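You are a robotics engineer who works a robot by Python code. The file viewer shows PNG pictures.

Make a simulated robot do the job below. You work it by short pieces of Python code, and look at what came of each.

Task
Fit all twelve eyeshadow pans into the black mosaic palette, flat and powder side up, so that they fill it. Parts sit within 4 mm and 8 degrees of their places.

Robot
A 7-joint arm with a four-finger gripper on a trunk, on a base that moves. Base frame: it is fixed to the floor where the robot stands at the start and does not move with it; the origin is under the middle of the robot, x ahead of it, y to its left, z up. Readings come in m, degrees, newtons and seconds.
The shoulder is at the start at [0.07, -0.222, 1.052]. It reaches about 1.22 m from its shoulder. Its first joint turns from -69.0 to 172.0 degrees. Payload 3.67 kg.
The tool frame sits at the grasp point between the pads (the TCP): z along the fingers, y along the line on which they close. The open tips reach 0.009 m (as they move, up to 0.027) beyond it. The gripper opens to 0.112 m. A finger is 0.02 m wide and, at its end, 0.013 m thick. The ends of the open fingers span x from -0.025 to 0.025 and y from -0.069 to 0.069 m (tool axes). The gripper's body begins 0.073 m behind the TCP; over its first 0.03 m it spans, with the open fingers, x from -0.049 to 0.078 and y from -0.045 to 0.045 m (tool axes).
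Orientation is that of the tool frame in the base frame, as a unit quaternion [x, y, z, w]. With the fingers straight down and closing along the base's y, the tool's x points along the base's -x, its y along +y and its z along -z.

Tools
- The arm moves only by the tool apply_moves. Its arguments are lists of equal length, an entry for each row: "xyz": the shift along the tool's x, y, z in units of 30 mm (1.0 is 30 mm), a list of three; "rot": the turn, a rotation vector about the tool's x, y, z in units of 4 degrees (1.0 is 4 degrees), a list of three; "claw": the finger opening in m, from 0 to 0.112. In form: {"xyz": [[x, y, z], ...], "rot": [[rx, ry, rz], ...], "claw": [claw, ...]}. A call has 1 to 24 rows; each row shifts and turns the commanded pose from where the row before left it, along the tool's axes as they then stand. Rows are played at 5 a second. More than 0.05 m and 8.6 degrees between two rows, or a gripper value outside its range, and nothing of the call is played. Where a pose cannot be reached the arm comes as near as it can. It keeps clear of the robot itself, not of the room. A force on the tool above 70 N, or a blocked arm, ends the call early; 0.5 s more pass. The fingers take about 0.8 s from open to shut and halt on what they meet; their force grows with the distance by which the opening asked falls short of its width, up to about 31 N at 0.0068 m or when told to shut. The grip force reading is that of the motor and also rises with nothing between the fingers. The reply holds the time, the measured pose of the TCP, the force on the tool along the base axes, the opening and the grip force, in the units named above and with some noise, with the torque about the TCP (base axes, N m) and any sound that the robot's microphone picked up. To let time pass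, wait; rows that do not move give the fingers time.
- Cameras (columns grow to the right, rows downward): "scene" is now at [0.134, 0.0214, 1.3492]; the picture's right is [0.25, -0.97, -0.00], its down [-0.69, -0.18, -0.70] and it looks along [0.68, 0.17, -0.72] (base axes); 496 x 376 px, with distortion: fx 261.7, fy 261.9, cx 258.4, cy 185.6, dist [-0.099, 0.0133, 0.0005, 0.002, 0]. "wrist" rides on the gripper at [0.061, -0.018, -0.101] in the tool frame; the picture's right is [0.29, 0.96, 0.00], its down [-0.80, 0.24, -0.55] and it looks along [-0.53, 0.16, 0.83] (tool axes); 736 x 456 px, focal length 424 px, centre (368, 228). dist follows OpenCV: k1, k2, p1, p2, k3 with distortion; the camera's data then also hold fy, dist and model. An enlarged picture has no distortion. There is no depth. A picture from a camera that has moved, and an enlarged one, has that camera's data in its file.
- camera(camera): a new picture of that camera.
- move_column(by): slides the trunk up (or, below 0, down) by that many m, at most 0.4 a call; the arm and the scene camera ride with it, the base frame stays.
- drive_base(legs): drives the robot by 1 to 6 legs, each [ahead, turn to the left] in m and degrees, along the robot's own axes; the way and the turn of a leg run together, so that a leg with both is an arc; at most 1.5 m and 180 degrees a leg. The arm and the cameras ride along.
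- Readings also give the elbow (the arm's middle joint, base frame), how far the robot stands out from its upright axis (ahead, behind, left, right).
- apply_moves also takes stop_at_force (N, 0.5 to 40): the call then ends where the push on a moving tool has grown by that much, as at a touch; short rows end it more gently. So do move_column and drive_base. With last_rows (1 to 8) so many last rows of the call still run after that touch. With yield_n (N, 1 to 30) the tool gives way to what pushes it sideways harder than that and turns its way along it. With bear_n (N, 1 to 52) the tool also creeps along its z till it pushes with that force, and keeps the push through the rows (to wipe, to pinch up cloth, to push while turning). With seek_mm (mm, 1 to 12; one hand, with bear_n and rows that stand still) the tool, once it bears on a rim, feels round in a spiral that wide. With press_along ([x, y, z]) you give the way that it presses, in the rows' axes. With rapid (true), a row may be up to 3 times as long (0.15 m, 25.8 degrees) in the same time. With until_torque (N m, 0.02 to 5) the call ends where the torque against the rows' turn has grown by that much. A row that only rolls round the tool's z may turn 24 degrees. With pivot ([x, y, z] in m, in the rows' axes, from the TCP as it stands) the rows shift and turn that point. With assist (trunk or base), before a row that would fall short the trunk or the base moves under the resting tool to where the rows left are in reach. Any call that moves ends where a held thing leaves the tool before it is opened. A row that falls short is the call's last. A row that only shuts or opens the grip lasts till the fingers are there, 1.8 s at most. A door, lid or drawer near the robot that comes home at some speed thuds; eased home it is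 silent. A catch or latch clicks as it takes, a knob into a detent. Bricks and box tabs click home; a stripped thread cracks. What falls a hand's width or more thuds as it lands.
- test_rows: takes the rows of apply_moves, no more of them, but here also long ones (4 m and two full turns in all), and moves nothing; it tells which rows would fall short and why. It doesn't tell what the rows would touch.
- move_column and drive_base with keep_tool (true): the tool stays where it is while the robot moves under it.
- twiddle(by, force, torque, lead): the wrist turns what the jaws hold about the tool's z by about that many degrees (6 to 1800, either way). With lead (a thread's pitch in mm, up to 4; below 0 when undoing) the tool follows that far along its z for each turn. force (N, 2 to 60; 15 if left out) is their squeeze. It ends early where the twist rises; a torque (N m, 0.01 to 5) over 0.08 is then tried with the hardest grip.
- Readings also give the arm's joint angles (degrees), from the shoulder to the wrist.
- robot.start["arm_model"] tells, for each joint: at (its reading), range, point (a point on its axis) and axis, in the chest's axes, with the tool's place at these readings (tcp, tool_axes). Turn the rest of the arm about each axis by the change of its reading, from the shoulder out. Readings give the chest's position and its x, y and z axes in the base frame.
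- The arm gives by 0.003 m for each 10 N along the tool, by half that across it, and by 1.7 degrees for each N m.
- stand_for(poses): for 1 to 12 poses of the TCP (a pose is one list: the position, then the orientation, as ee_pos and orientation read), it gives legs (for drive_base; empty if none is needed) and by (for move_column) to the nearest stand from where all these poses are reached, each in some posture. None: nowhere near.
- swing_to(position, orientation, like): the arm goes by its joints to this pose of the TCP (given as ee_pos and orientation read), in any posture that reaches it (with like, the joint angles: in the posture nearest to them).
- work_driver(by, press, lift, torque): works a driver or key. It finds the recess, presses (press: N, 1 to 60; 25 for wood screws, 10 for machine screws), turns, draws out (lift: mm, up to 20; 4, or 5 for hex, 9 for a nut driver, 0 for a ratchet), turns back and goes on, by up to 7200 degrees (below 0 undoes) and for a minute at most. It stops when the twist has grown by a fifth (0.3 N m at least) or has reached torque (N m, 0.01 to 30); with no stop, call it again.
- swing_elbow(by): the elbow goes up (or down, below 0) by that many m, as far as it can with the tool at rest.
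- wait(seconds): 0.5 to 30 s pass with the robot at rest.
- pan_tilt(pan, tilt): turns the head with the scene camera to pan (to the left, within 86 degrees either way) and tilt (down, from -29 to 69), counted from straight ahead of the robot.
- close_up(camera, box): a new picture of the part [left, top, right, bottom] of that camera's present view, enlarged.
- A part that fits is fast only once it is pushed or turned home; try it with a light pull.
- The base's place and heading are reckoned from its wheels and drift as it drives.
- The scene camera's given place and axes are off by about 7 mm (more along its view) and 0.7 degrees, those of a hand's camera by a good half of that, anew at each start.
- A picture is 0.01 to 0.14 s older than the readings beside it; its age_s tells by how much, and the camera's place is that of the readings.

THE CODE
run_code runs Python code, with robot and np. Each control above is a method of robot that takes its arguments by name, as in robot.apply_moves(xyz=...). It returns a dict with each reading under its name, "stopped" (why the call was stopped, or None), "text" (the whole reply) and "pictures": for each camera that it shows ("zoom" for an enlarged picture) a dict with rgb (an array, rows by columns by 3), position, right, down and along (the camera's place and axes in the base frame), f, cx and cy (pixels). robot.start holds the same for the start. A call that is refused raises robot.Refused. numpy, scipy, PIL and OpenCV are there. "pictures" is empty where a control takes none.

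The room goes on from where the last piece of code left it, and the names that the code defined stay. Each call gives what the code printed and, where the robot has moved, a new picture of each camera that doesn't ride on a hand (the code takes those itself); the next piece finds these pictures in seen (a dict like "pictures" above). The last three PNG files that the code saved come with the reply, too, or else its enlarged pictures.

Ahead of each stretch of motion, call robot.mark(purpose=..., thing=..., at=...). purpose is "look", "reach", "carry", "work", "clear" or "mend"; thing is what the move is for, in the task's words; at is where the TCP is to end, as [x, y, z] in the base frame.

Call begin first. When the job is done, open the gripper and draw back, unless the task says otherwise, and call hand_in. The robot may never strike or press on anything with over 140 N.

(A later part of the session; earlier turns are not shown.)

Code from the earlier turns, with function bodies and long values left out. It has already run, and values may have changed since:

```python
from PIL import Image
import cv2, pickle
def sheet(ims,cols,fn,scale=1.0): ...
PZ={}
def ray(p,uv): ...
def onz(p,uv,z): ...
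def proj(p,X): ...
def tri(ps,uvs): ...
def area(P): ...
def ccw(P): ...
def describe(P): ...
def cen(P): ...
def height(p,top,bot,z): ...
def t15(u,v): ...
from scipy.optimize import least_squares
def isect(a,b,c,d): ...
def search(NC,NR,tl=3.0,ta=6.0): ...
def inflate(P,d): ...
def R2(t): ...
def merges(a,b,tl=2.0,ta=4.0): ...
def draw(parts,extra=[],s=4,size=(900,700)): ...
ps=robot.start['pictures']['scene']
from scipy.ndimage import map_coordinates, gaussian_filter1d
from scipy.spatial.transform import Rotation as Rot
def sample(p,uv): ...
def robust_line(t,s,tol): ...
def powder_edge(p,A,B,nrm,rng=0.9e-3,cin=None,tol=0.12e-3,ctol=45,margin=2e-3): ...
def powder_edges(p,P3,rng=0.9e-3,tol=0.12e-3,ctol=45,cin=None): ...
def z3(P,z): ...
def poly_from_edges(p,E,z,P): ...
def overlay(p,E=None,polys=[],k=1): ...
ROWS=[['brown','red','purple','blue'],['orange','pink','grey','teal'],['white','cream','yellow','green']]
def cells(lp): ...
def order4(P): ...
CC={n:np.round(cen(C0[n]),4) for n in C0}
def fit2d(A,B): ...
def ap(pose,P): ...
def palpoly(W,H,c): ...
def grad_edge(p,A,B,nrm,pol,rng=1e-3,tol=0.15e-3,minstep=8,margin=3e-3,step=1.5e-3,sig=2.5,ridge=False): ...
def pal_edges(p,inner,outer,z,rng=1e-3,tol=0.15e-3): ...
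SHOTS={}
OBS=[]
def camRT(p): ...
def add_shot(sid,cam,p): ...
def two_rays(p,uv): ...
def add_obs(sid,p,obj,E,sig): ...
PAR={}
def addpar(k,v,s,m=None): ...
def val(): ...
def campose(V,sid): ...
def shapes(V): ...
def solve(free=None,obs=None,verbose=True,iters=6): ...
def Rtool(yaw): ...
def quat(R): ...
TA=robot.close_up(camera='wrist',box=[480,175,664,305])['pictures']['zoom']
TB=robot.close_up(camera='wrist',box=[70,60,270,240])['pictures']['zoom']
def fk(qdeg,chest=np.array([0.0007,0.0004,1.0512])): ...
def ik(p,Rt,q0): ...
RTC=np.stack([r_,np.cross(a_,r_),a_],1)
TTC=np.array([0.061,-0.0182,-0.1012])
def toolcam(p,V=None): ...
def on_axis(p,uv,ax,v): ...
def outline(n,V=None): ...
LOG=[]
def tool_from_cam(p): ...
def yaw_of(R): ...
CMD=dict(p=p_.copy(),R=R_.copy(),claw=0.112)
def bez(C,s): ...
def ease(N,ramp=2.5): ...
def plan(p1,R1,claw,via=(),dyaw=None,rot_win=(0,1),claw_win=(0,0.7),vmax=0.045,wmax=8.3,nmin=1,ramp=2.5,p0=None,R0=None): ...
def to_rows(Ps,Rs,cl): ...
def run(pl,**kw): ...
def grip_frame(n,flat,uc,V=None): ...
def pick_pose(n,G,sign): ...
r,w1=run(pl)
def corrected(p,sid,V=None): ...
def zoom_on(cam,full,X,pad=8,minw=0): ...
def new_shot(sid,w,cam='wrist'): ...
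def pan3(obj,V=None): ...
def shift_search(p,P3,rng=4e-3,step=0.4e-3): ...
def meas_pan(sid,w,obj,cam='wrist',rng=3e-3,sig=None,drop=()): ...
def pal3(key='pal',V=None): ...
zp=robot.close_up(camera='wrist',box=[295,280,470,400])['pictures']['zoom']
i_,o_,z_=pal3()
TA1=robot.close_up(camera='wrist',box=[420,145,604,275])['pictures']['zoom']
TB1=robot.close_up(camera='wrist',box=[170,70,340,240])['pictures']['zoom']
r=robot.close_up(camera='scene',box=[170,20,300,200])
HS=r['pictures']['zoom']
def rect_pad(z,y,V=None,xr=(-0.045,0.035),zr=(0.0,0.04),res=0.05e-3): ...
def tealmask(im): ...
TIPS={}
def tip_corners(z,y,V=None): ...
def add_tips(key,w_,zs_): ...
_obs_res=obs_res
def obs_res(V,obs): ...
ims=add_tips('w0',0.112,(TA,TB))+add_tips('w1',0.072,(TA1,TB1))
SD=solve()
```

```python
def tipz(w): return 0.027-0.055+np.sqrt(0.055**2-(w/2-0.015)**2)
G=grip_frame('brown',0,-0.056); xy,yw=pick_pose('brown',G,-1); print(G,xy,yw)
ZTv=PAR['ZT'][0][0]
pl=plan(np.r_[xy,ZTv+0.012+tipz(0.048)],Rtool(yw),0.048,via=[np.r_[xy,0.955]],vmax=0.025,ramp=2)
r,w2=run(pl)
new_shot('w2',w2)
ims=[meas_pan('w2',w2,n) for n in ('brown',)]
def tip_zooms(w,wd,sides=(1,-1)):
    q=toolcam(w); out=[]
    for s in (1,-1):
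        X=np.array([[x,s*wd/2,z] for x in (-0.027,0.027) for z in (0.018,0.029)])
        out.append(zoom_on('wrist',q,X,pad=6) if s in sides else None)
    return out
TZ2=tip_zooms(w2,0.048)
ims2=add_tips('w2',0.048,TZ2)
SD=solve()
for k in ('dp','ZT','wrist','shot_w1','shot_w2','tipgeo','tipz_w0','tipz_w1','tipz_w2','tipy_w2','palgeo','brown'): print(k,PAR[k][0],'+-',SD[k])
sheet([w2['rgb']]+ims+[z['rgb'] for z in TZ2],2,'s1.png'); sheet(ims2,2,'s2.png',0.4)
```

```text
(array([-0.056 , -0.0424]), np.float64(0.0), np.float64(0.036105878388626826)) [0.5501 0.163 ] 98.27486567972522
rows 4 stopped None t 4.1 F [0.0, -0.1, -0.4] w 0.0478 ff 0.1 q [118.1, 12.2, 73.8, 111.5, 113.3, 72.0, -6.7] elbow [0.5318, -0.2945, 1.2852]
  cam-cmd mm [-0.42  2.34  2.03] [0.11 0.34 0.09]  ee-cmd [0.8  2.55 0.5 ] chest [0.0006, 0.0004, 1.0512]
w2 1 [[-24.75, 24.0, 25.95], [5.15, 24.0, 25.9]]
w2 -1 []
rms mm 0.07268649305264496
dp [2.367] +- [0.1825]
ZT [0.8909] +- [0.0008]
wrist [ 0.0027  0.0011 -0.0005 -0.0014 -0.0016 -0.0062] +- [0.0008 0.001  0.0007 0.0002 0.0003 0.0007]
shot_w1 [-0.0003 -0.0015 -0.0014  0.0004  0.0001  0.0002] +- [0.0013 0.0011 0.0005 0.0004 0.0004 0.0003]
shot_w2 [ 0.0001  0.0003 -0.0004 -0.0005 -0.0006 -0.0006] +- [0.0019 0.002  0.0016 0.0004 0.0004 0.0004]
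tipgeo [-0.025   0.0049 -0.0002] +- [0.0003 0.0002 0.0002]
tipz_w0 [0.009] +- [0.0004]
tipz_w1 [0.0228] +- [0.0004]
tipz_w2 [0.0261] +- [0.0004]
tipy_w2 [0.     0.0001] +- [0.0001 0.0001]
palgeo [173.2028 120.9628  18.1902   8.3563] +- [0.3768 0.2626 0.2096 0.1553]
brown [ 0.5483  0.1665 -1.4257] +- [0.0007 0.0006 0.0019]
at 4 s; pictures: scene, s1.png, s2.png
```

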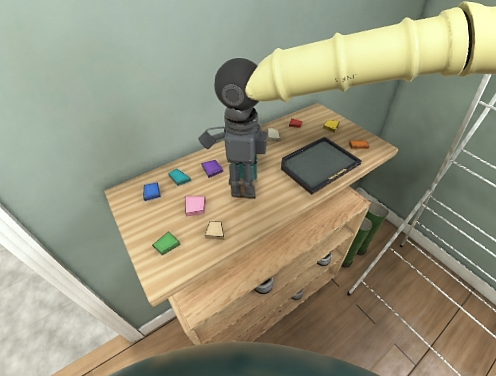

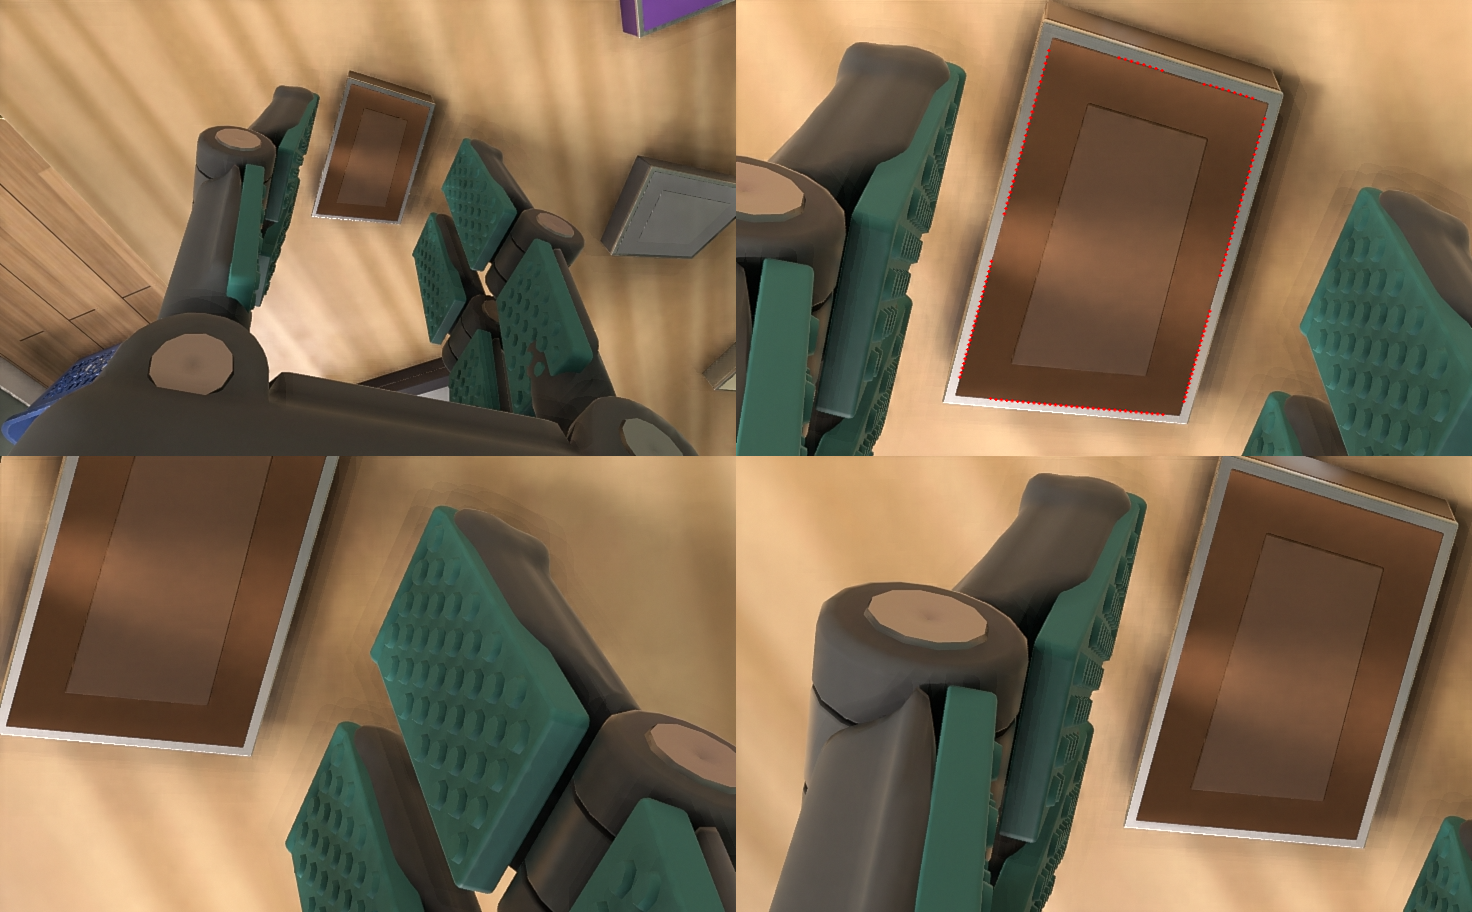

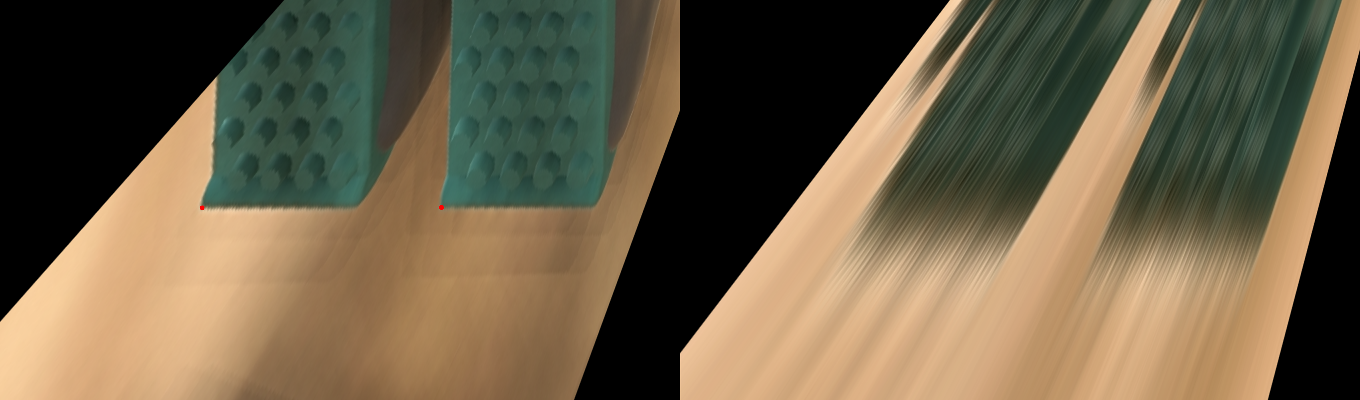

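```python
def tool_est(sid,V=None):
    V=V or val(); R,t=campose(V,sid); m=V['wrist']; Rm=RTC@Rot.from_rotvec(m[:3]).as_matrix(); Rt=R@Rm.T; return t-Rt@(TTC+RTC@m[3:]),Rt
def powder_edges(p,P3,rng=0.9e-3,tol=0.12e-3,ctol=90,cin=None):
    c=P3.mean(0); n=np.cross(P3[1]-P3[0],P3[2]-P3[1]); n/=np.linalg.norm(n)
    if cin is None:
        pts=np.array([c+(0.8)*((P3[i]*(1-a)+P3[(i+1)%len(P3)]*a)-c) for i in range(len(P3)) for a in np.linspace(0,1,8)])
        cin=np.nanmedian(sample(p,proj(p,pts)),0)
    out={}
    for i in range(len(P3)):
        A,B=P3[i],P3[(i+1)%len(P3)]; nr=np.cross(B-A,n); nr/=np.linalg.norm(nr)
        uv=powder_edge(p,A,B,nr,rng,cin,tol,ctol)
        if uv is not None: out[i]=uv
    return out
def pick_err(sid,n,G,sign,depth):
    xy,yw=pick_pose(n,G,sign); p,R=tool_est(sid); tgt=np.r_[xy,PAR['ZT'][0][0]-depth]
    tip=p+R[:,2]*tipz(G[2]-0.001)
    return tgt-tip,(yw-yaw_of(R)+180)%360-180
def Rz(a): return Rot.from_euler('z',a,degrees=True).as_matrix()
G=grip_frame('brown',0,-0.056)
d,dy=pick_err('w2','brown',G,-1,0.004); print(d*1000,dy)
pl=plan(CMD['p']+d,Rz(dy)@CMD['R'],0.048,vmax=0.006,ramp=2)
r,w3=run(pl,stop_at_force=6)
new_shot('w3',w3); ims=[meas_pan('w3',w3,'brown')]
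SD=solve(['shot_w3']); print(PAR['shot_w3'][0])
d,dy=pick_err('w3','brown',G,-1,0.004); print(d*1000,dy)
sheet([w3['rgb']]+ims,2,'s1.png')
```

```text
[  1.1937  -1.5423 -16.3953] -0.03216269444999398
rows 4 stopped None t 5.4 F [0.7, -0.1, 0.1] w 0.0478 ff 0.1 q [117.3, 12.1, 72.8, 111.8, 112.1, 71.0, -6.4] elbow [0.5353, -0.2943, 1.278]
  cam-cmd mm [-1.06  2.38  1.8 ] [0.07 0.28 0.07]  ee-cmd [1.2  1.19 0.29] chest [0.0007, 0.0004, 1.0512]
rms mm 0.07149595867974037
[-0.0003  0.0001  0.0008  0.0003 -0.0007 -0.    ]
[-0.1425  0.0563 -0.3368] -0.04362537207788364
at 5 s; pictures: scene, s1.png
```

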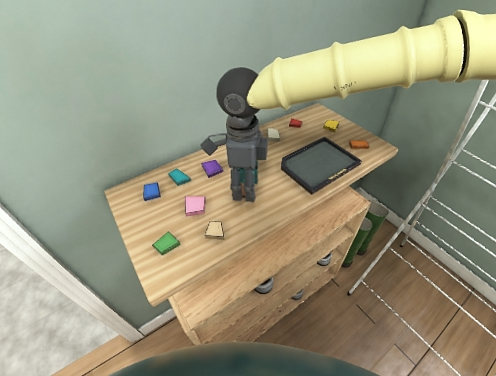

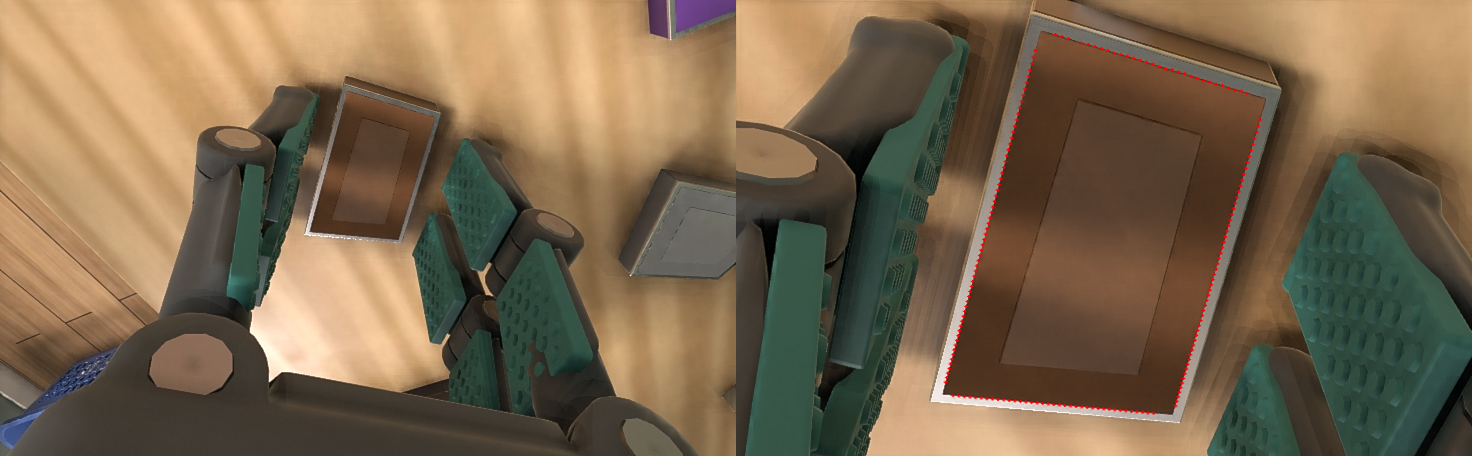

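```python
def close_rows(claw,d=np.zeros(3),dy=0):
    return [CMD['p']+d]*2,[Rz(dy)@CMD['R']]*2,[claw,claw]
r,w4=run(close_rows(G[2]-0.0042,np.array([0,0,-0.0002])))
FLIP=np.diag([1,-1,-1.])
def inhand0(n,G,sign,depth):
    """pan frame (origin CC[n], powder plane) -> tool frame"""
    c,a,w=G; Rl=Rtool(np.degrees(a)+(180 if sign<0 else 0)); return Rl.T,Rl.T@np.r_[CC[n]-c,0]+[0,0,tipz(w-0.001)-depth]
def fit_inhand(z,n,T0,rounds=2,tilt_sig=0.03):
    q=toolcam(z); S=z3(shapes(val())[n],0); R,t=T0
    for it in range(rounds):
        P3=S@R.T+t
        if it==0:
            qq=dict(q); 
            for k in('position','right','down','along'): qq[k]=FLIP@q[k]
            t=t+FLIP@shift_search(qq,P3@FLIP,2.4e-3); P3=S@R.T+t
        E={k:v for k,v in powder_edges(q,P3,rng=0.9e-3 if it==0 else 0.5e-3,tol=0.08e-3).items() if len(v)>=8}
        Rc=np.stack([q['right'],q['down'],q['along']],1); rays={k:two_rays(q,v)@Rc.T for k,v in E.items()}
        def res(x):
            Rx=Rot.from_rotvec(x[:3]).as_matrix()@R; o=Rx.T@(q['position']-t-x[3:]); out=[]
            for k,d in rays.items():
                d=d@Rx; X=o[:2]-d[:,:2]*(o[2]/d[:,2])[:,None]; A,B=S[k,:2],S[(k+1)%len(S),:2]; e=(B-A)/np.linalg.norm(B-A); out+=list((X-A)@[e[1],-e[0]]/0.04e-3)
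            return np.r_[out,x[:2]/tilt_sig,x[2]/0.2,x[3:]/0.003]
        s=least_squares(res,np.zeros(6),x_scale=[.01]*3+[.001]*3); R=Rot.from_rotvec(s.x[:3]).as_matrix()@R; t=t+s.x[3:]
    sd=np.sqrt(np.diag(np.linalg.inv(s.jac.T@s.jac))); dv=Rot.from_matrix(R@T0[0].T).as_rotvec(degrees=True)
    print('in hand: turn',dv.round(2),'shift',((t-T0[1])*1000).round(2),'sd',np.degrees(sd[:3]).round(2),(sd[3:]*1000).round(2),'res',(s.fun[:-6]*0.04).round(2),{k:len(v) for k,v in E.items()})
    return (R,t),overlay(q,E)
def meas_inhand(w,n,T0,**kw):
    S=z3(shapes(val())[n],0); z=zoom_on('wrist',toolcam(w),S@T0[0].T+T0[1],pad=16); return fit_inhand(z,n,T0,**kw)+(z,)
T0=inhand0('brown',G,-1,0.004); TH,im,zh=meas_inhand(w4,'brown',T0)
zz=robot.close_up(camera='wrist',box=[300,60,460,160])['pictures']['zoom']
zs=robot.close_up(camera='scene',box=[220,170,268,206])['pictures']['zoom']
sheet([w4['rgb'],im,zz['rgb'],zs['rgb']],2,'s1.png')
```

```text
rows 2 stopped None t 6.2 F [-0.8, 0.1, 0.8] w 0.0358 ff 15.4 q [117.3, 12.1, 72.7, 111.9, 112.0, 70.9, -6.3] elbow [0.5329, -0.2955, 1.2805]
  cam-cmd mm [-1.59  1.5   1.73] [0.05 0.25 0.19]  ee-cmd [0.5  0.29 0.99] chest [0.0007, 0.0003, 1.0512]
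in hand: turn [-0.16 -0.07  0.07] shift [0.33 0.14 0.03] sd [0.29 0.19 0.08] [0.08 0.03 0.19] res [-0.01  0.01 -0.    0.    0.01 -0.    0.   -0.  ] {0: 62, 1: 37, 2: 55, 3: 18}
at 6 s; pictures: scene, s1.png
```

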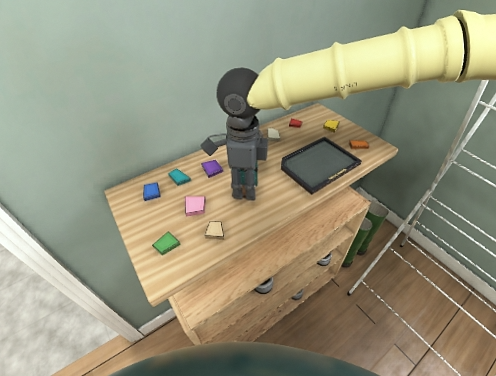

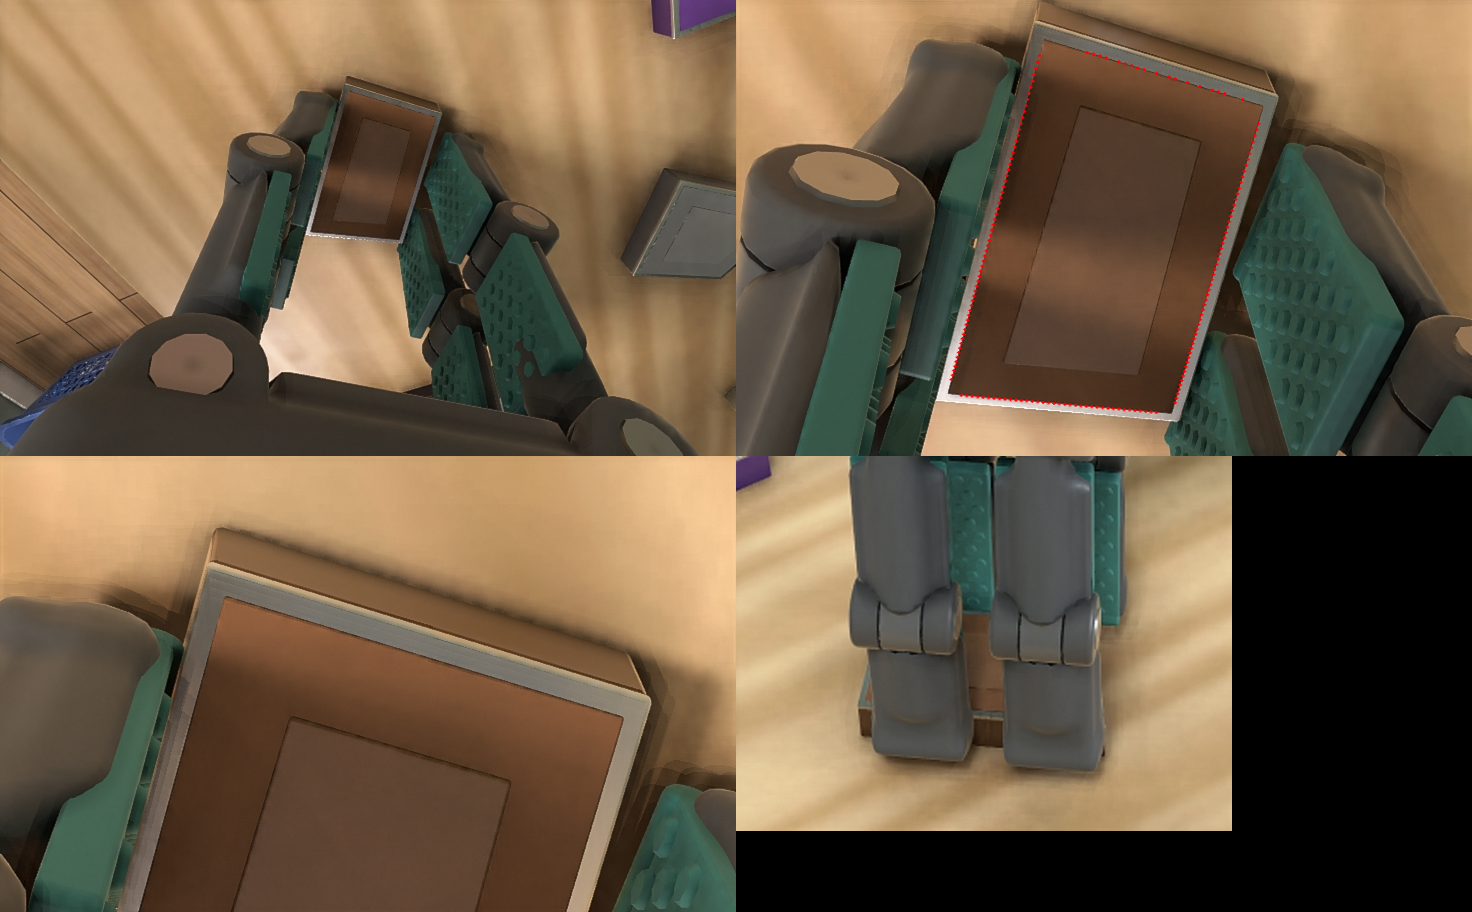

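```python
q=toolcam(zz); S=z3(shapes(val())['brown'],0); R,t=TH
def rect_plane(q,R,t,xr,yr,zoff=0,res=0.02e-3):
    xs=np.arange(*xr,res); ys=np.arange(yr[1],yr[0],-res); XX,YY=np.meshgrid(xs,ys)
    uv=proj(q,np.c_[XX.ravel(),YY.ravel(),np.full(XX.size,zoff)]@R.T+t).reshape(*XX.shape,2).astype(np.float32)
    return cv2.remap(q['rgb'],uv[...,0],uv[...,1],cv2.INTER_CUBIC)
c=S[0]; im=rect_plane(q,R,t,(c[0]-0.007,c[0]+0.005),(c[1]-0.004,c[1]+0.004))
for k in range(-7,5):
    cv2.line(im,(350+50*k,0),(350+50*k,15),(255,255,0),1)
for k in range(-4,4): cv2.line(im,(585,200+50*k),(600,200+50*k),(255,255,0),1)
Image.fromarray(cv2.resize(im,None,fx=2,fy=2)).save('s1.png')
print('camera in pan frame rel corner',R.T@(q['position']-t)-c)
print(PAR['lay'][0][:3],PAR['dp'][0],PAR['palgeo'][0])
```

```text
camera in pan frame rel corner [-0.0358 -0.0044  0.1286]
[174.4498 122.0653  18.1501] [2.367] [173.2028 120.9628  18.1902   8.3563]
at 6 s; pictures: s1.png
```

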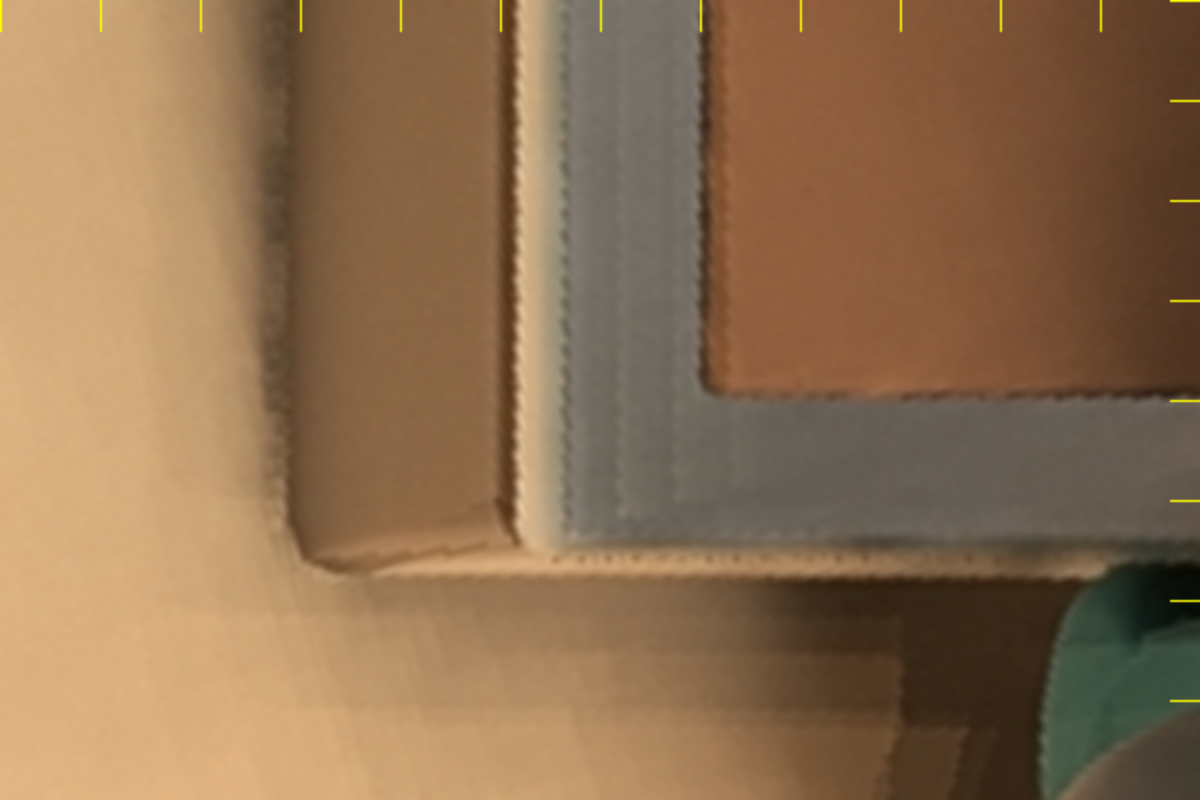

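```python
RIMW=1.6e-3
def outline(n,V=None): V=V or val(); return inflate(cells(V['lay'])[n],-(V['dp'][0]/1000-RIMW))
ORDER=['brown','red','purple','blue','white','cream','yellow','green','teal','grey','pink','orange']
PLACED={}   # name -> pose (x,y,theta) of the pan frame in the palette frame
def contacts():
    """(a, edge of a, b or wall, point on the shared stretch)"""
    V=val(); C=cells(V['lay']); out=[]; W,H,c=V['lay'][:3]; B=palpoly(W,H,c)
    for a in C:
        P=C[a]
        for i in range(len(P)):
            A0,A1=P[i],P[(i+1)%len(P)]; L=np.linalg.norm(A1-A0); e=(A1-A0)/L; nr=np.array([e[1],-e[0]])
            for b,Qp in list(C.items())+[('wall',B)]:
                if b==a or (b!='wall' and ORDER.index(b)>ORDER.index(a)): continue
                for j in range(len(Qp)):
                    B0,B1=Qp[j],Qp[(j+1)%len(Qp)]
                    if abs((B0-A0)@nr)>1e-5 or abs((B1-A0)@nr)>1e-5: continue
                    s0,s1=sorted([(B0-A0)@e,(B1-A0)@e]); s0=max(s0,0);s1=min(s1,L)
                    if s1-s0>1e-3: out.append((a,i,b,j,s0/L,s1/L))
    return out
def gaps(poses,cons):
    V=val(); OL={n:ap(poses[n],outline(n)-CC[n]) for n in poses}; wall=palpoly(*V['palgeo'][:3]); out=[]
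    for a,i,b,j,s0,s1 in cons:
        P=OL[a]; Qp=wall if b=='wall' else OL[b]; B0,B1=Qp[j],Qp[(j+1)%len(Qp)]; e=(B1-B0)/np.linalg.norm(B1-B0); nr=np.array([e[1],-e[0]])*(-1 if b=='wall' else 1)
        out.append([(P[i]+s*(P[(i+1)%len(P)]-P[i])-B0)@nr for s in (s0,s1)])
    return np.array(out)
def targets(show=None):
    cons=contacts(); free=[n for n in ORDER if n not in PLACED]; row={n:j for j in range(3) for n in ROWS[j]}; last={'blue','green','orange'}
    want=[]
    for a,i,b,j,s0,s1 in cons:
        if b=='wall': g=(1.15 if a in last else 0.75) if j in(1,4) else 0.7
        elif row[a]==row[b]: g=1.15 if a in last else 0.85
        else: g=1.1
        want.append(g*1e-3)
    want=np.array(want)[:,None]
    def mk(x): d=dict(PLACED); d.update({n:np.r_[CC[n],0]+x[3*k:3*k+3]*[1e-3,1e-3,0.02] for k,n in enumerate(free)}); return d
    f=lambda x:((gaps(mk(x),cons)-want)/np.sqrt(want)).ravel()
    x=np.zeros(3*len(free)); r0=f(x); J=np.array([(f(x+np.eye(len(x))[k]*0.01)-r0)/0.01 for k in range(len(x))]).T
    x=-np.linalg.lstsq(J,r0,rcond=None)[0]; T=mk(x); g=gaps(T,cons)*1000
    if show: print('planned gaps',show,[(c[2] if c[0]==show else c[0],np.round(v,2).tolist()) for c,v in zip(cons,g) if show in (c[0],c[2])],'min all',g.min().round(2))
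    return T
addpar('floordz',[0.007],0.0005)
def place_tool(n,TH,tp,h,key='pal',level=False):
    """tool pose that puts the pan at tp (palette frame), h above its seat"""
    V=val(); pal=V[key]; X=np.r_[ap(pal,tp[None,:2])[0],V['ZT'][0]+V['floordz'][0]+h]; Rw=Rz(np.degrees(pal[2]+tp[2]))
    Rt=Rw@TH[0].T
    if not level: Rt=Rtool(yaw_of(Rt))
    return X-Rt@TH[1],Rt
def offset(sid):
    p,R=tool_est(sid); return p-CMD['p'],R@CMD['R'].T
TG=targets('brown'); pt,Rt=place_tool('brown',TH,TG['brown'],0.011)
op,oR=offset('w3'); print(op*1000,Rot.from_matrix(oR).as_rotvec(degrees=True),pt,yaw_of(Rt))
robot.mark(purpose='carry',thing='brown eyeshadow pan',at=(pt-[0,0,0.011]).tolist())
pl=plan(pt-op,oR.T@Rt,CMD['claw'],via=[CMD['p']+[0,0,0.07],pt+[0,0,0.045]],rot_win=(0.1,0.9),vmax=0.03)
r,w5=run(pl)
TH5,im,zh=meas_inhand(w5,'brown',TH)
new_shot('w5',w5); i_,o_,z_=pal3()
Image.fromarray(overlay(corrected(w5,'w5'),None,[z3(i_,z_),z3(o_,z_)],k=2)).save('s1.png')
```

```text
planned gaps brown [('wall', [0.66, 0.68]), ('wall', [0.78, 0.79]), ('red', [0.88, 0.88]), ('orange', [1.06, 1.05]), ('pink', [1.09, 1.08])] min all 0.65
[-0.8044  1.6926  1.9926] [0.0487 0.2805 0.114 ] [0.6299 0.0036 0.9319] 141.43840985884884
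rows 10 stopped stopped in row 7: the held thing left the tool; the commanded pose is now the measured one t 7.9 F [-0.6, 1.0, -0.7] w 0.0343 ff 0.2 q [117.7, 21.8, 75.8, 112.5, 112.7, 77.7, -34.3] elbow [0.5145, -0.382, 1.2754]
  cam-cmd mm [-42.92  85.69  35.54] [  0.27   0.22 -21.89]  ee-cmd [-41.08  85.3   34.6 ] chest [-0.0002, 0.0009, 1.0518]
in hand: turn [ 0.   -0.   -0.48] shift [-2.4  -0.87 -0.02] sd [1.72 1.72 0.13] [3.   0.09 3.  ] res [ 0. -0.] {0: 41}
at 8 s; pictures: scene, s1.png
```

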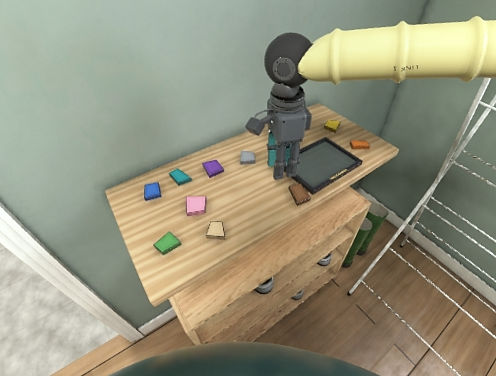

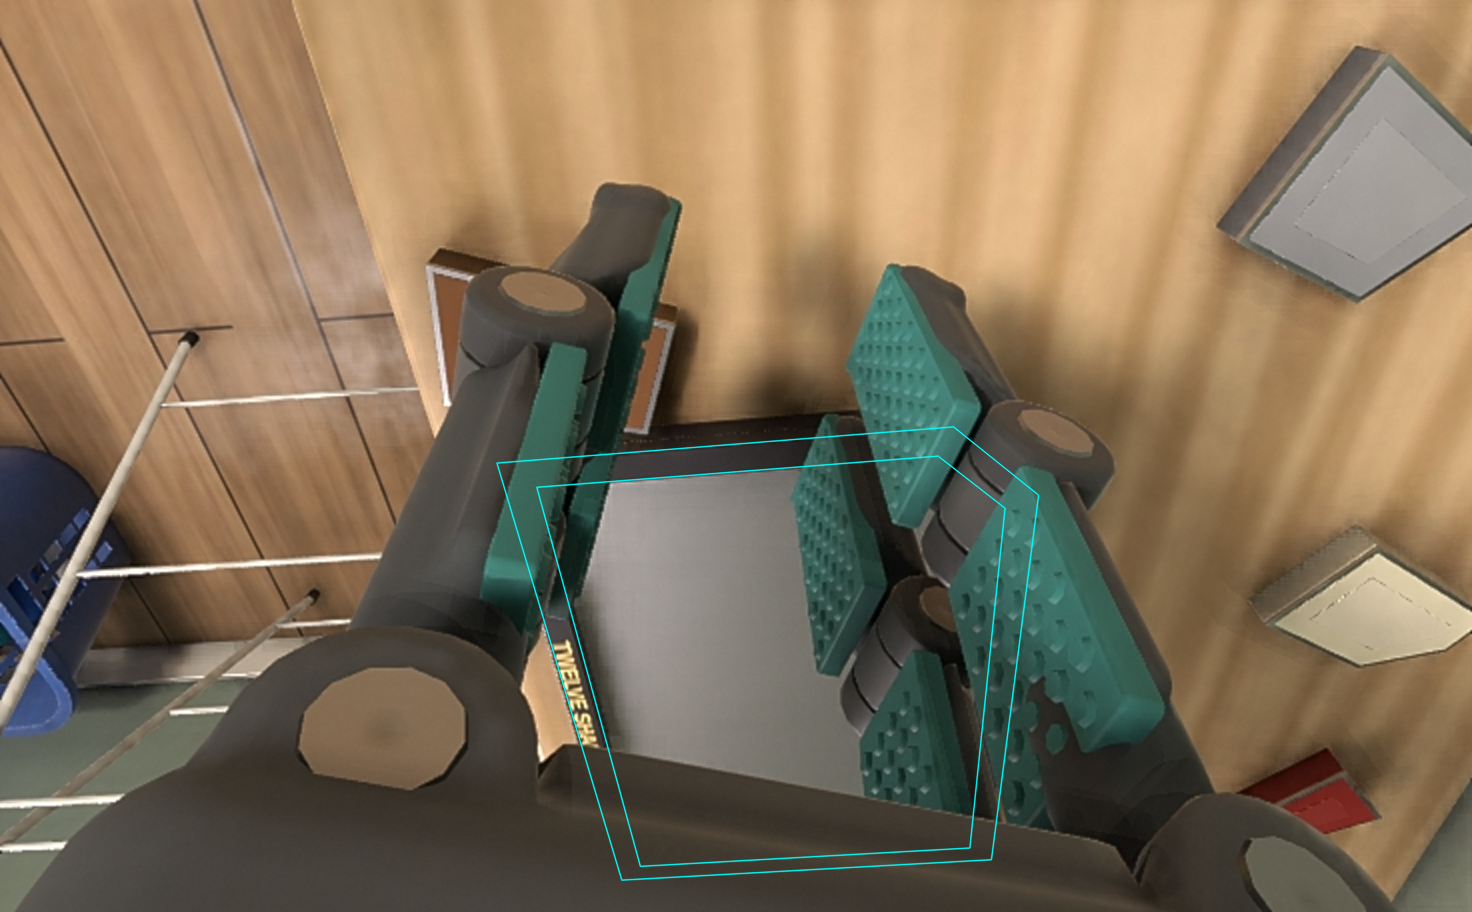

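```python
print(LOG[-1]['r']['text'])
zs=robot.close_up(camera='scene',box=[275,175,323,211])['pictures']['zoom']
zw=robot.close_up(camera='wrist',box=[190,100,400,250])['pictures']['zoom']
Image.fromarray(cv2.resize(zs['rgb'],None,fx=2,fy=2,interpolation=cv2.INTER_CUBIC)).save('s1.png'); Image.fromarray(zw['rgb']).save('s2.png')
sc=robot.camera(camera='scene')['pictures']['scene']; print(sc['position'],sc['along'],ps['position'],ps['along'])
PZ1={}
for n,(u,v) in {'far':(324,143),'right':(355,163),'near':(312,186)}.items():
    PZ1[n]=robot.close_up(camera='scene',box=[u-24,v-18,u+24,v+18])['pictures']['zoom']
sheet([((PZ1[k]['rgb'].astype(int)-PZ[k]['rgb'])*2+128).clip(0,255).astype(np.uint8) for k in PZ1],3,'s3.png')
```

```text
time: 7.9
ee_pos: [0.5896, 0.0872, 0.9645]
orientation: [0.505, 0.863, 0.001, 0.001]
contact_force: [-0.6, 1.0, -0.7]
moment: [-0.06, -0.02, -0.04]
gripper_width: 0.0343
finger_force: 0.2
joint angles: [117.7, 21.8, 75.8, 112.5, 112.7, 77.7, -34.3]
elbow: [0.5145, -0.382, 1.2754]
joints allow a turn about the tool's z of: [240.0, -140.0]
trunk travel left (down, up): [-0.5, 0.34]
robot x, y, heading: [-0.0016, 0.0004, 0.0]
stands out: [0.637, 0.28, 0.3, 0.459]
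chest position: [-0.0002, 0.0009, 1.0518]
chest axes: [[1.0, 0.0001, 0.0002], [-0.0001, 1.0, -0.0015], [-0.0002, 0.0015, 1.0]]
head pan, tilt: [14.4, 45.6]
stopped in row 7: the held thing left the tool; the commanded pose is now the measured one
[0.1335 0.0233 1.3493] [ 0.6772  0.1734 -0.715 ] [0.134  0.0214 1.3492] [ 0.677   0.1742 -0.7151]
at 8 s; pictures: s1.png, s2.png, s3.png
```

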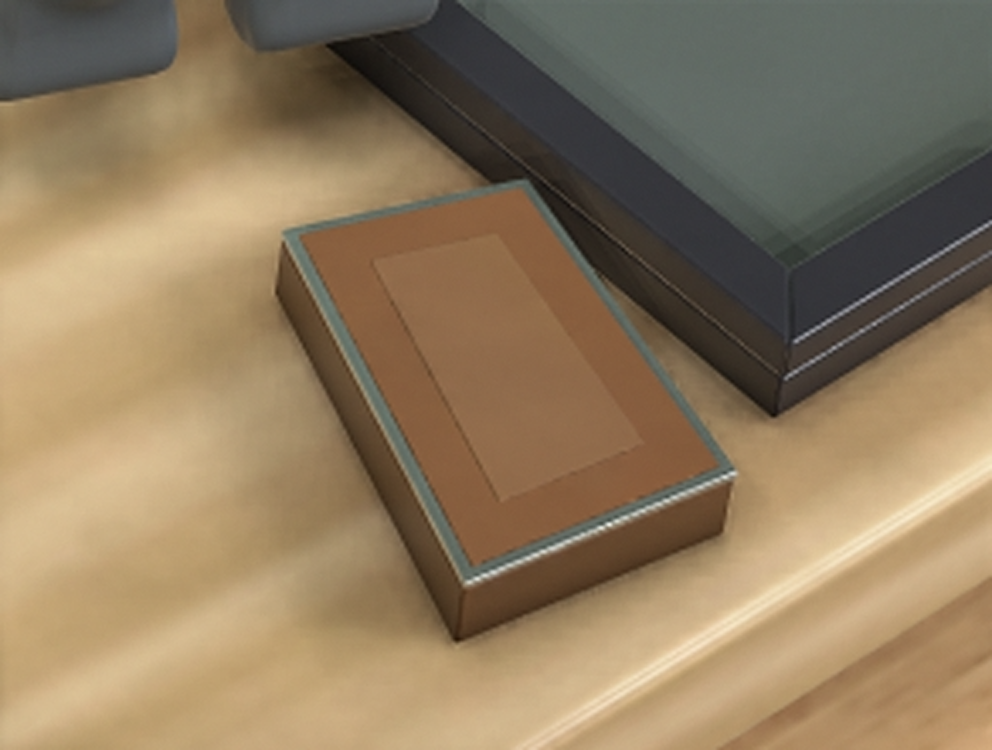

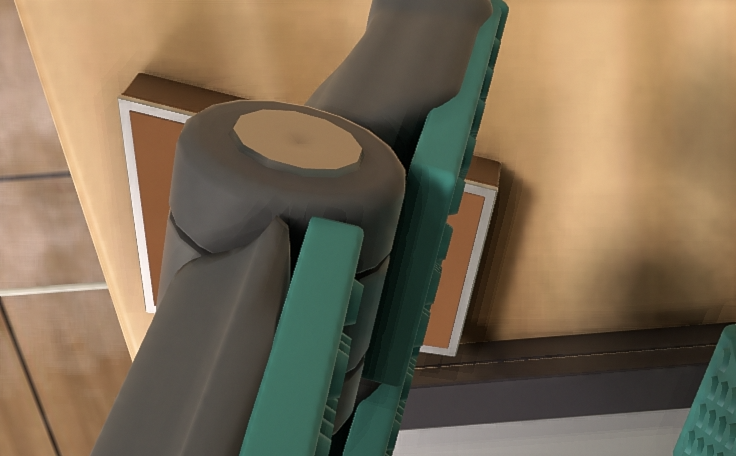

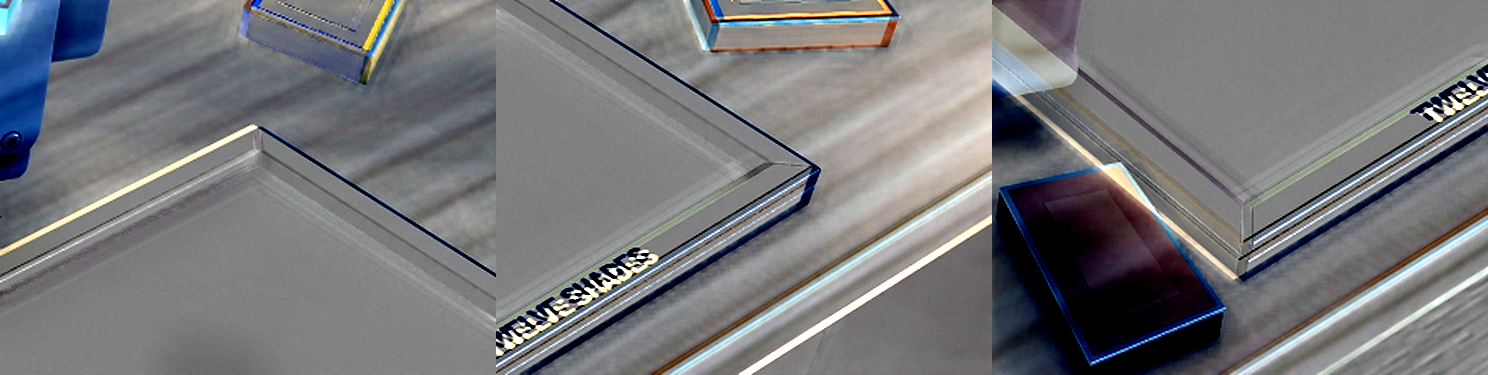

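```python
def rename_obj(old,new):
    for o in OBS:
        if o['obj']==old: o['obj']=new
    PAR[new]=[a.copy() for a in PAR[old]]
# let objects carry a history: 'name@xN' = earlier pose on the table, 'name@in' = in the palette
def _obs_res(V,obs,cache=None):
    SH=shapes(V); pg=V['palgeo']; pin=palpoly(*pg[:3]); pol={'in':pin,'out':inflate(pin,pg[3]/1000)}
    CP={}; out=[]
    for o in obs:
        if o['shot'] not in CP: CP[o['shot']]=campose(V,o['shot'])
        R,t=CP[o['shot']]; ob=o['obj']; z=V['ZT'][0]
        if ob.startswith('pal'):
            kind,i,ty=o['edge']; P=pol[kind]; z+=V['rimdz'][0]; b=(V['bias'][1] if ty=='sil' else V['bias'][2])*(1 if kind=='out' else -1)/1000
        else:
            P=SH[ob.split('@')[0]]; i=o['edge']; b=V['bias'][0]/1000 if SHOTS[o['shot']]['cam']=='scene' else 0
            if '@in' in ob: z+=V['floordz'][0]
        AB=ap(V[ob],P[[i,(i+1)%len(P)]]); e=AB[1]-AB[0]; nr=np.array([e[1],-e[0]])/np.hypot(*e)
        d=o['rays']@R.T; X=t[:2]+d[:,:2]*((z-t[2])/d[:,2])[:,None]
        out.append((X-AB[0])@nr-b)
    return np.array(out)
def pan3(obj,V=None):
    V=V or val(); return z3(ap(V[obj],shapes(V)[obj.split('@')[0]]),V['ZT'][0]+(V['floordz'][0] if '@in' in obj else 0))
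rename_obj('brown','brown@x0'); rename_obj('pal','pal@x0')
new_shot('s5',sc,'scene')
for n in ('green','cream','pink','blue','teal','purple','grey','yellow','orange'): meas_pan('s5',sc,n,'scene')
for n in ('grey','white'): meas_pan('w5',w5,n)
solve(['shot_s5','shot_w5']); print(PAR['shot_s5'][0],PAR['shot_w5'][0])
Pn=ccw(onz(corrected(zs,'s5'),np.array([(282,231),(527,179),(738,471),(464,583)])/2,PAR['ZT'][0][0])[:,:2]); A=outline('brown')-CC['brown']
best=sorted([(np.abs(ap(fit2d(A,np.roll(Pn,-k,0)),A)-np.roll(Pn,-k,0)).max(),k) for k in range(4)]); print(best)
addpar('brown',fit2d(A,np.roll(Pn,-best[0][1],0)),[.1,.1,1])
im=meas_pan('s5',sc,'brown','scene',rng=1e-3)
i_,o_,z_=pal3(); ims=[im]
for k in PZ1:
    E=pal_edges(corrected(PZ1[k],'s5'),i_,o_,z_,tol=0.2e-3); add_obs('s5',PZ1[k],'pal',E,0.12e-3); ims.append(overlay(PZ1[k],E))
SD=solve()
for k in ('pal','pal@x0','brown'): print(k,PAR[k][0]*[1000,1000,57.296])
def to_pal(X,key='pal'): pal=PAR[key][0]; return (X-pal[:2])@R2(pal[2])
print('brown in palette frame',to_pal(ap(PAR['brown'][0],A))*1000)
sheet(ims,2,'s1.png')
```

```text
rms mm 0.07977471403253356
[-0.0014  0.0003  0.0002  0.0003  0.0014  0.0001] [-0.0011  0.0003 -0.     -0.0002  0.0009  0.0006]
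[(np.float64(0.0002381550014847189), 3), (np.float64(0.0043262876386099824), 1), (np.float64(0.015758192965467654), 0), (np.float64(0.015813469630035902), 2)]
rms mm 0.07424115688544612
pal [699.4163   1.8093 -38.6472]
pal@x0 [699.2858   1.8065 -38.6566]
brown [ 573.2727   39.6349 -149.0889]
brown in palette frame [[-128.1908  -18.3201]
 [-148.0916  -71.7143]
 [-112.133   -77.8699]
 [ -98.8913  -29.2405]]
at 8 s; pictures: s1.png
```

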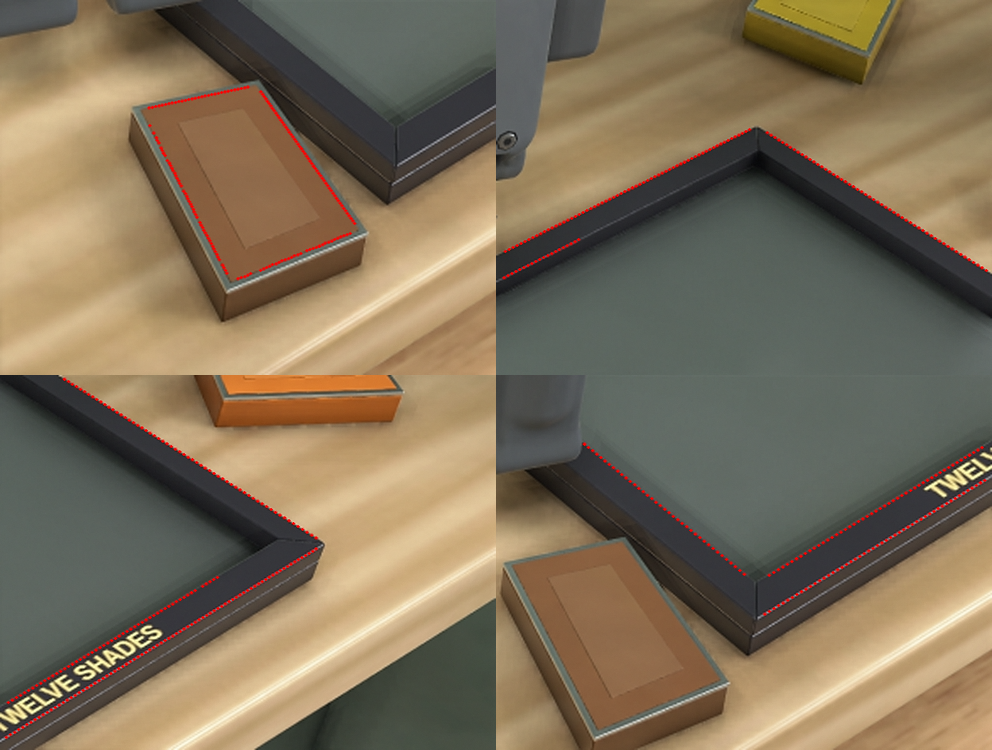

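```python
def grip_frame(n,flat,s,V=None):
    """TCP at s (m) along the flat edge from its first corner; returns TCP (layout frame), edge direction (rad), width"""
    P=outline(n,V); A,B=P[flat],P[(flat+1)%len(P)]; e=(B-A)/np.linalg.norm(B-A); nin=np.array([-e[1],e[0]])
    c=A+e*s; S=np.vstack([P[i]+np.linspace(0,1,400)[:,None]*(P[(i+1)%len(P)]-P[i]) for i in range(len(P))])
    x=(S-c)@e; ok=(np.abs(x)<0.025)&(np.abs(x)>0.005); h=np.where(ok,(S-c)@nin,-1); w=h.max()
    return c+nin*w/2,np.arctan2(e[1],e[0]),w,dict(contact=x[h.argmax()],com=(cen(P)-c)@e,support=(-s,np.linalg.norm(B-A)-s),vertex=x[((S-c)@nin).argmax()])
def pick_pose(n,G,sign):
    c,a,w=G[:3]; po=PAR[n][0]; return ap(po,(c-CC[n])[None])[0],np.degrees(po[2]+a)+(180 if sign<0 else 0)
def inhand0(n,G,sign,depth):
    c,a,w=G[:3]; Rl=Rtool(np.degrees(a)+(180 if sign<0 else 0)); return Rl.T,Rl.T@np.r_[CC[n]-c,0]+[0,0,tipz(w-0.001)-depth]
def finger_boxes(xy,yw,w):
    R=Rtool(yw)[:2,:2]; return [np.array([(x0,s*w/2),(x1,s*w/2),(x1,s*(w/2+0.013)),(x0,s*(w/2+0.013))])@R.T+xy for s in(1,-1) for x0,x1 in((-0.025,-0.005),(0.005,0.025))]
G=grip_frame('brown',1,0.012); print(G); xy,yw=pick_pose('brown',G,-1); yw%=360; print(xy,yw)
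print('fingers max u (wall at -95):',max(to_pal(b)[:,0].max() for b in finger_boxes(xy,yw,G[2]+0.010))*1000)
p,R=tool_est('w5'); CMD.update(p=p,R=R,claw=0.0343)
T0=inhand0('brown',G,-1,0.0043); pt,Rt=place_tool('brown',T0,TG['brown'],0.011); print(pt,yaw_of(Rt))
pl=plan(np.r_[xy,PAR['ZT'][0][0]+0.012+tipz(G[2])],Rtool(yw),G[2]+0.010,via=[np.r_[xy,0.96]],vmax=0.025)
pl2=plan(pt,Rt,0.05,p0=pl[0][-1],R0=pl[1][-1],via=[pl[0][-1]+[0,0,0.01]])
print(len(pl[0]),len(pl2[0]),robot.test_rows(**to_rows(pl[0][-1:]+pl2[0],pl[1][-1:]+pl2[1],pl[2][-1:]+pl2[2]))['text'])
```

```text
(array([-0.0584, -0.0535]), np.float64(1.7589795278707747), np.float64(0.05484919000050112), {'contact': np.float64(0.00507310249405508), 'com': np.float64(0.009731257643942748), 'support': (-0.012, np.float64(0.024523650405354567)), 'vertex': np.float64(-0.001322759685986029)})
[0.5672 0.0473] 131.69381884888725
fingers max u (wall at -95): -99.37441603063557
[ 0.6212 -0.0036  0.93  ] -117.8497220788647
4 16 every row is in reach
at 8 s; pictures: scene
```

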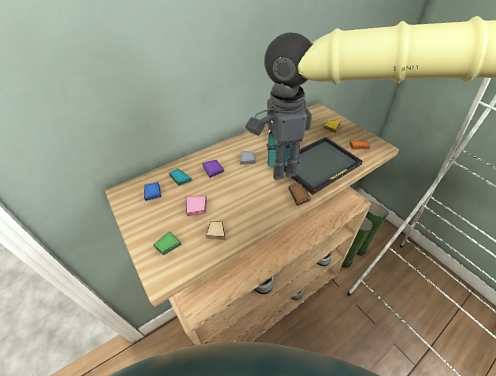

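```python
robot.mark(purpose='mend',thing='brown eyeshadow pan',at=[*xy,0.912])
pl=plan(np.r_[xy,PAR['ZT'][0][0]+0.012+tipz(G[2])],Rtool(yw),G[2]+0.010,via=[np.r_[xy,0.96]],vmax=0.02,nmin=6)
r,w6=run(pl)
new_shot('w6',w6); ims=[meas_pan('w6',w6,'brown')]
solve(['shot_w6'])
def meas_pal(sid,w,key='pal',boxes=None,rng=1e-3,sig=0.07e-3,keep=None):
    i_,o_,z_=pal3(key); ims=[]
    for b in boxes:
        z=robot.close_up(camera='wrist',box=b)['pictures']['zoom']; zc=corrected(z,sid)
        E=pal_edges(zc,i_,o_,z_,rng=rng,tol=0.1e-3); ims.append((z,E,overlay(zc,E,[z3(i_,z_),z3(o_,z_)])))
    return ims
i_,o_,z_=pal3()
print(pick_err('w6','brown',G,-1,0.0043))
sheet([overlay(corrected(w6,'w6'),None,[z3(i_,z_),z3(o_,z_)])]+ims,2,'s1.png')
```

```text
rows 6 stopped None t 9.6 F [-0.2, 0.4, -0.5] w 0.0646 ff 0.0 q [115.5, 26.5, 74.5, 118.8, 108.6, 76.1, -44.1] elbow [0.5087, -0.4213, 1.2512]
  cam-cmd mm [-0.53 -0.51 -0.41] [ 0.36  0.08 -0.55]  ee-cmd [ 0.66 -2.1  -0.82] chest [-0.0004, -0.0013, 1.0515]
rms mm 0.07360451387466412
(array([ 0.0003,  0.0007, -0.0159]), np.float64(0.49728955336419745))
at 10 s; pictures: scene, s1.png
```

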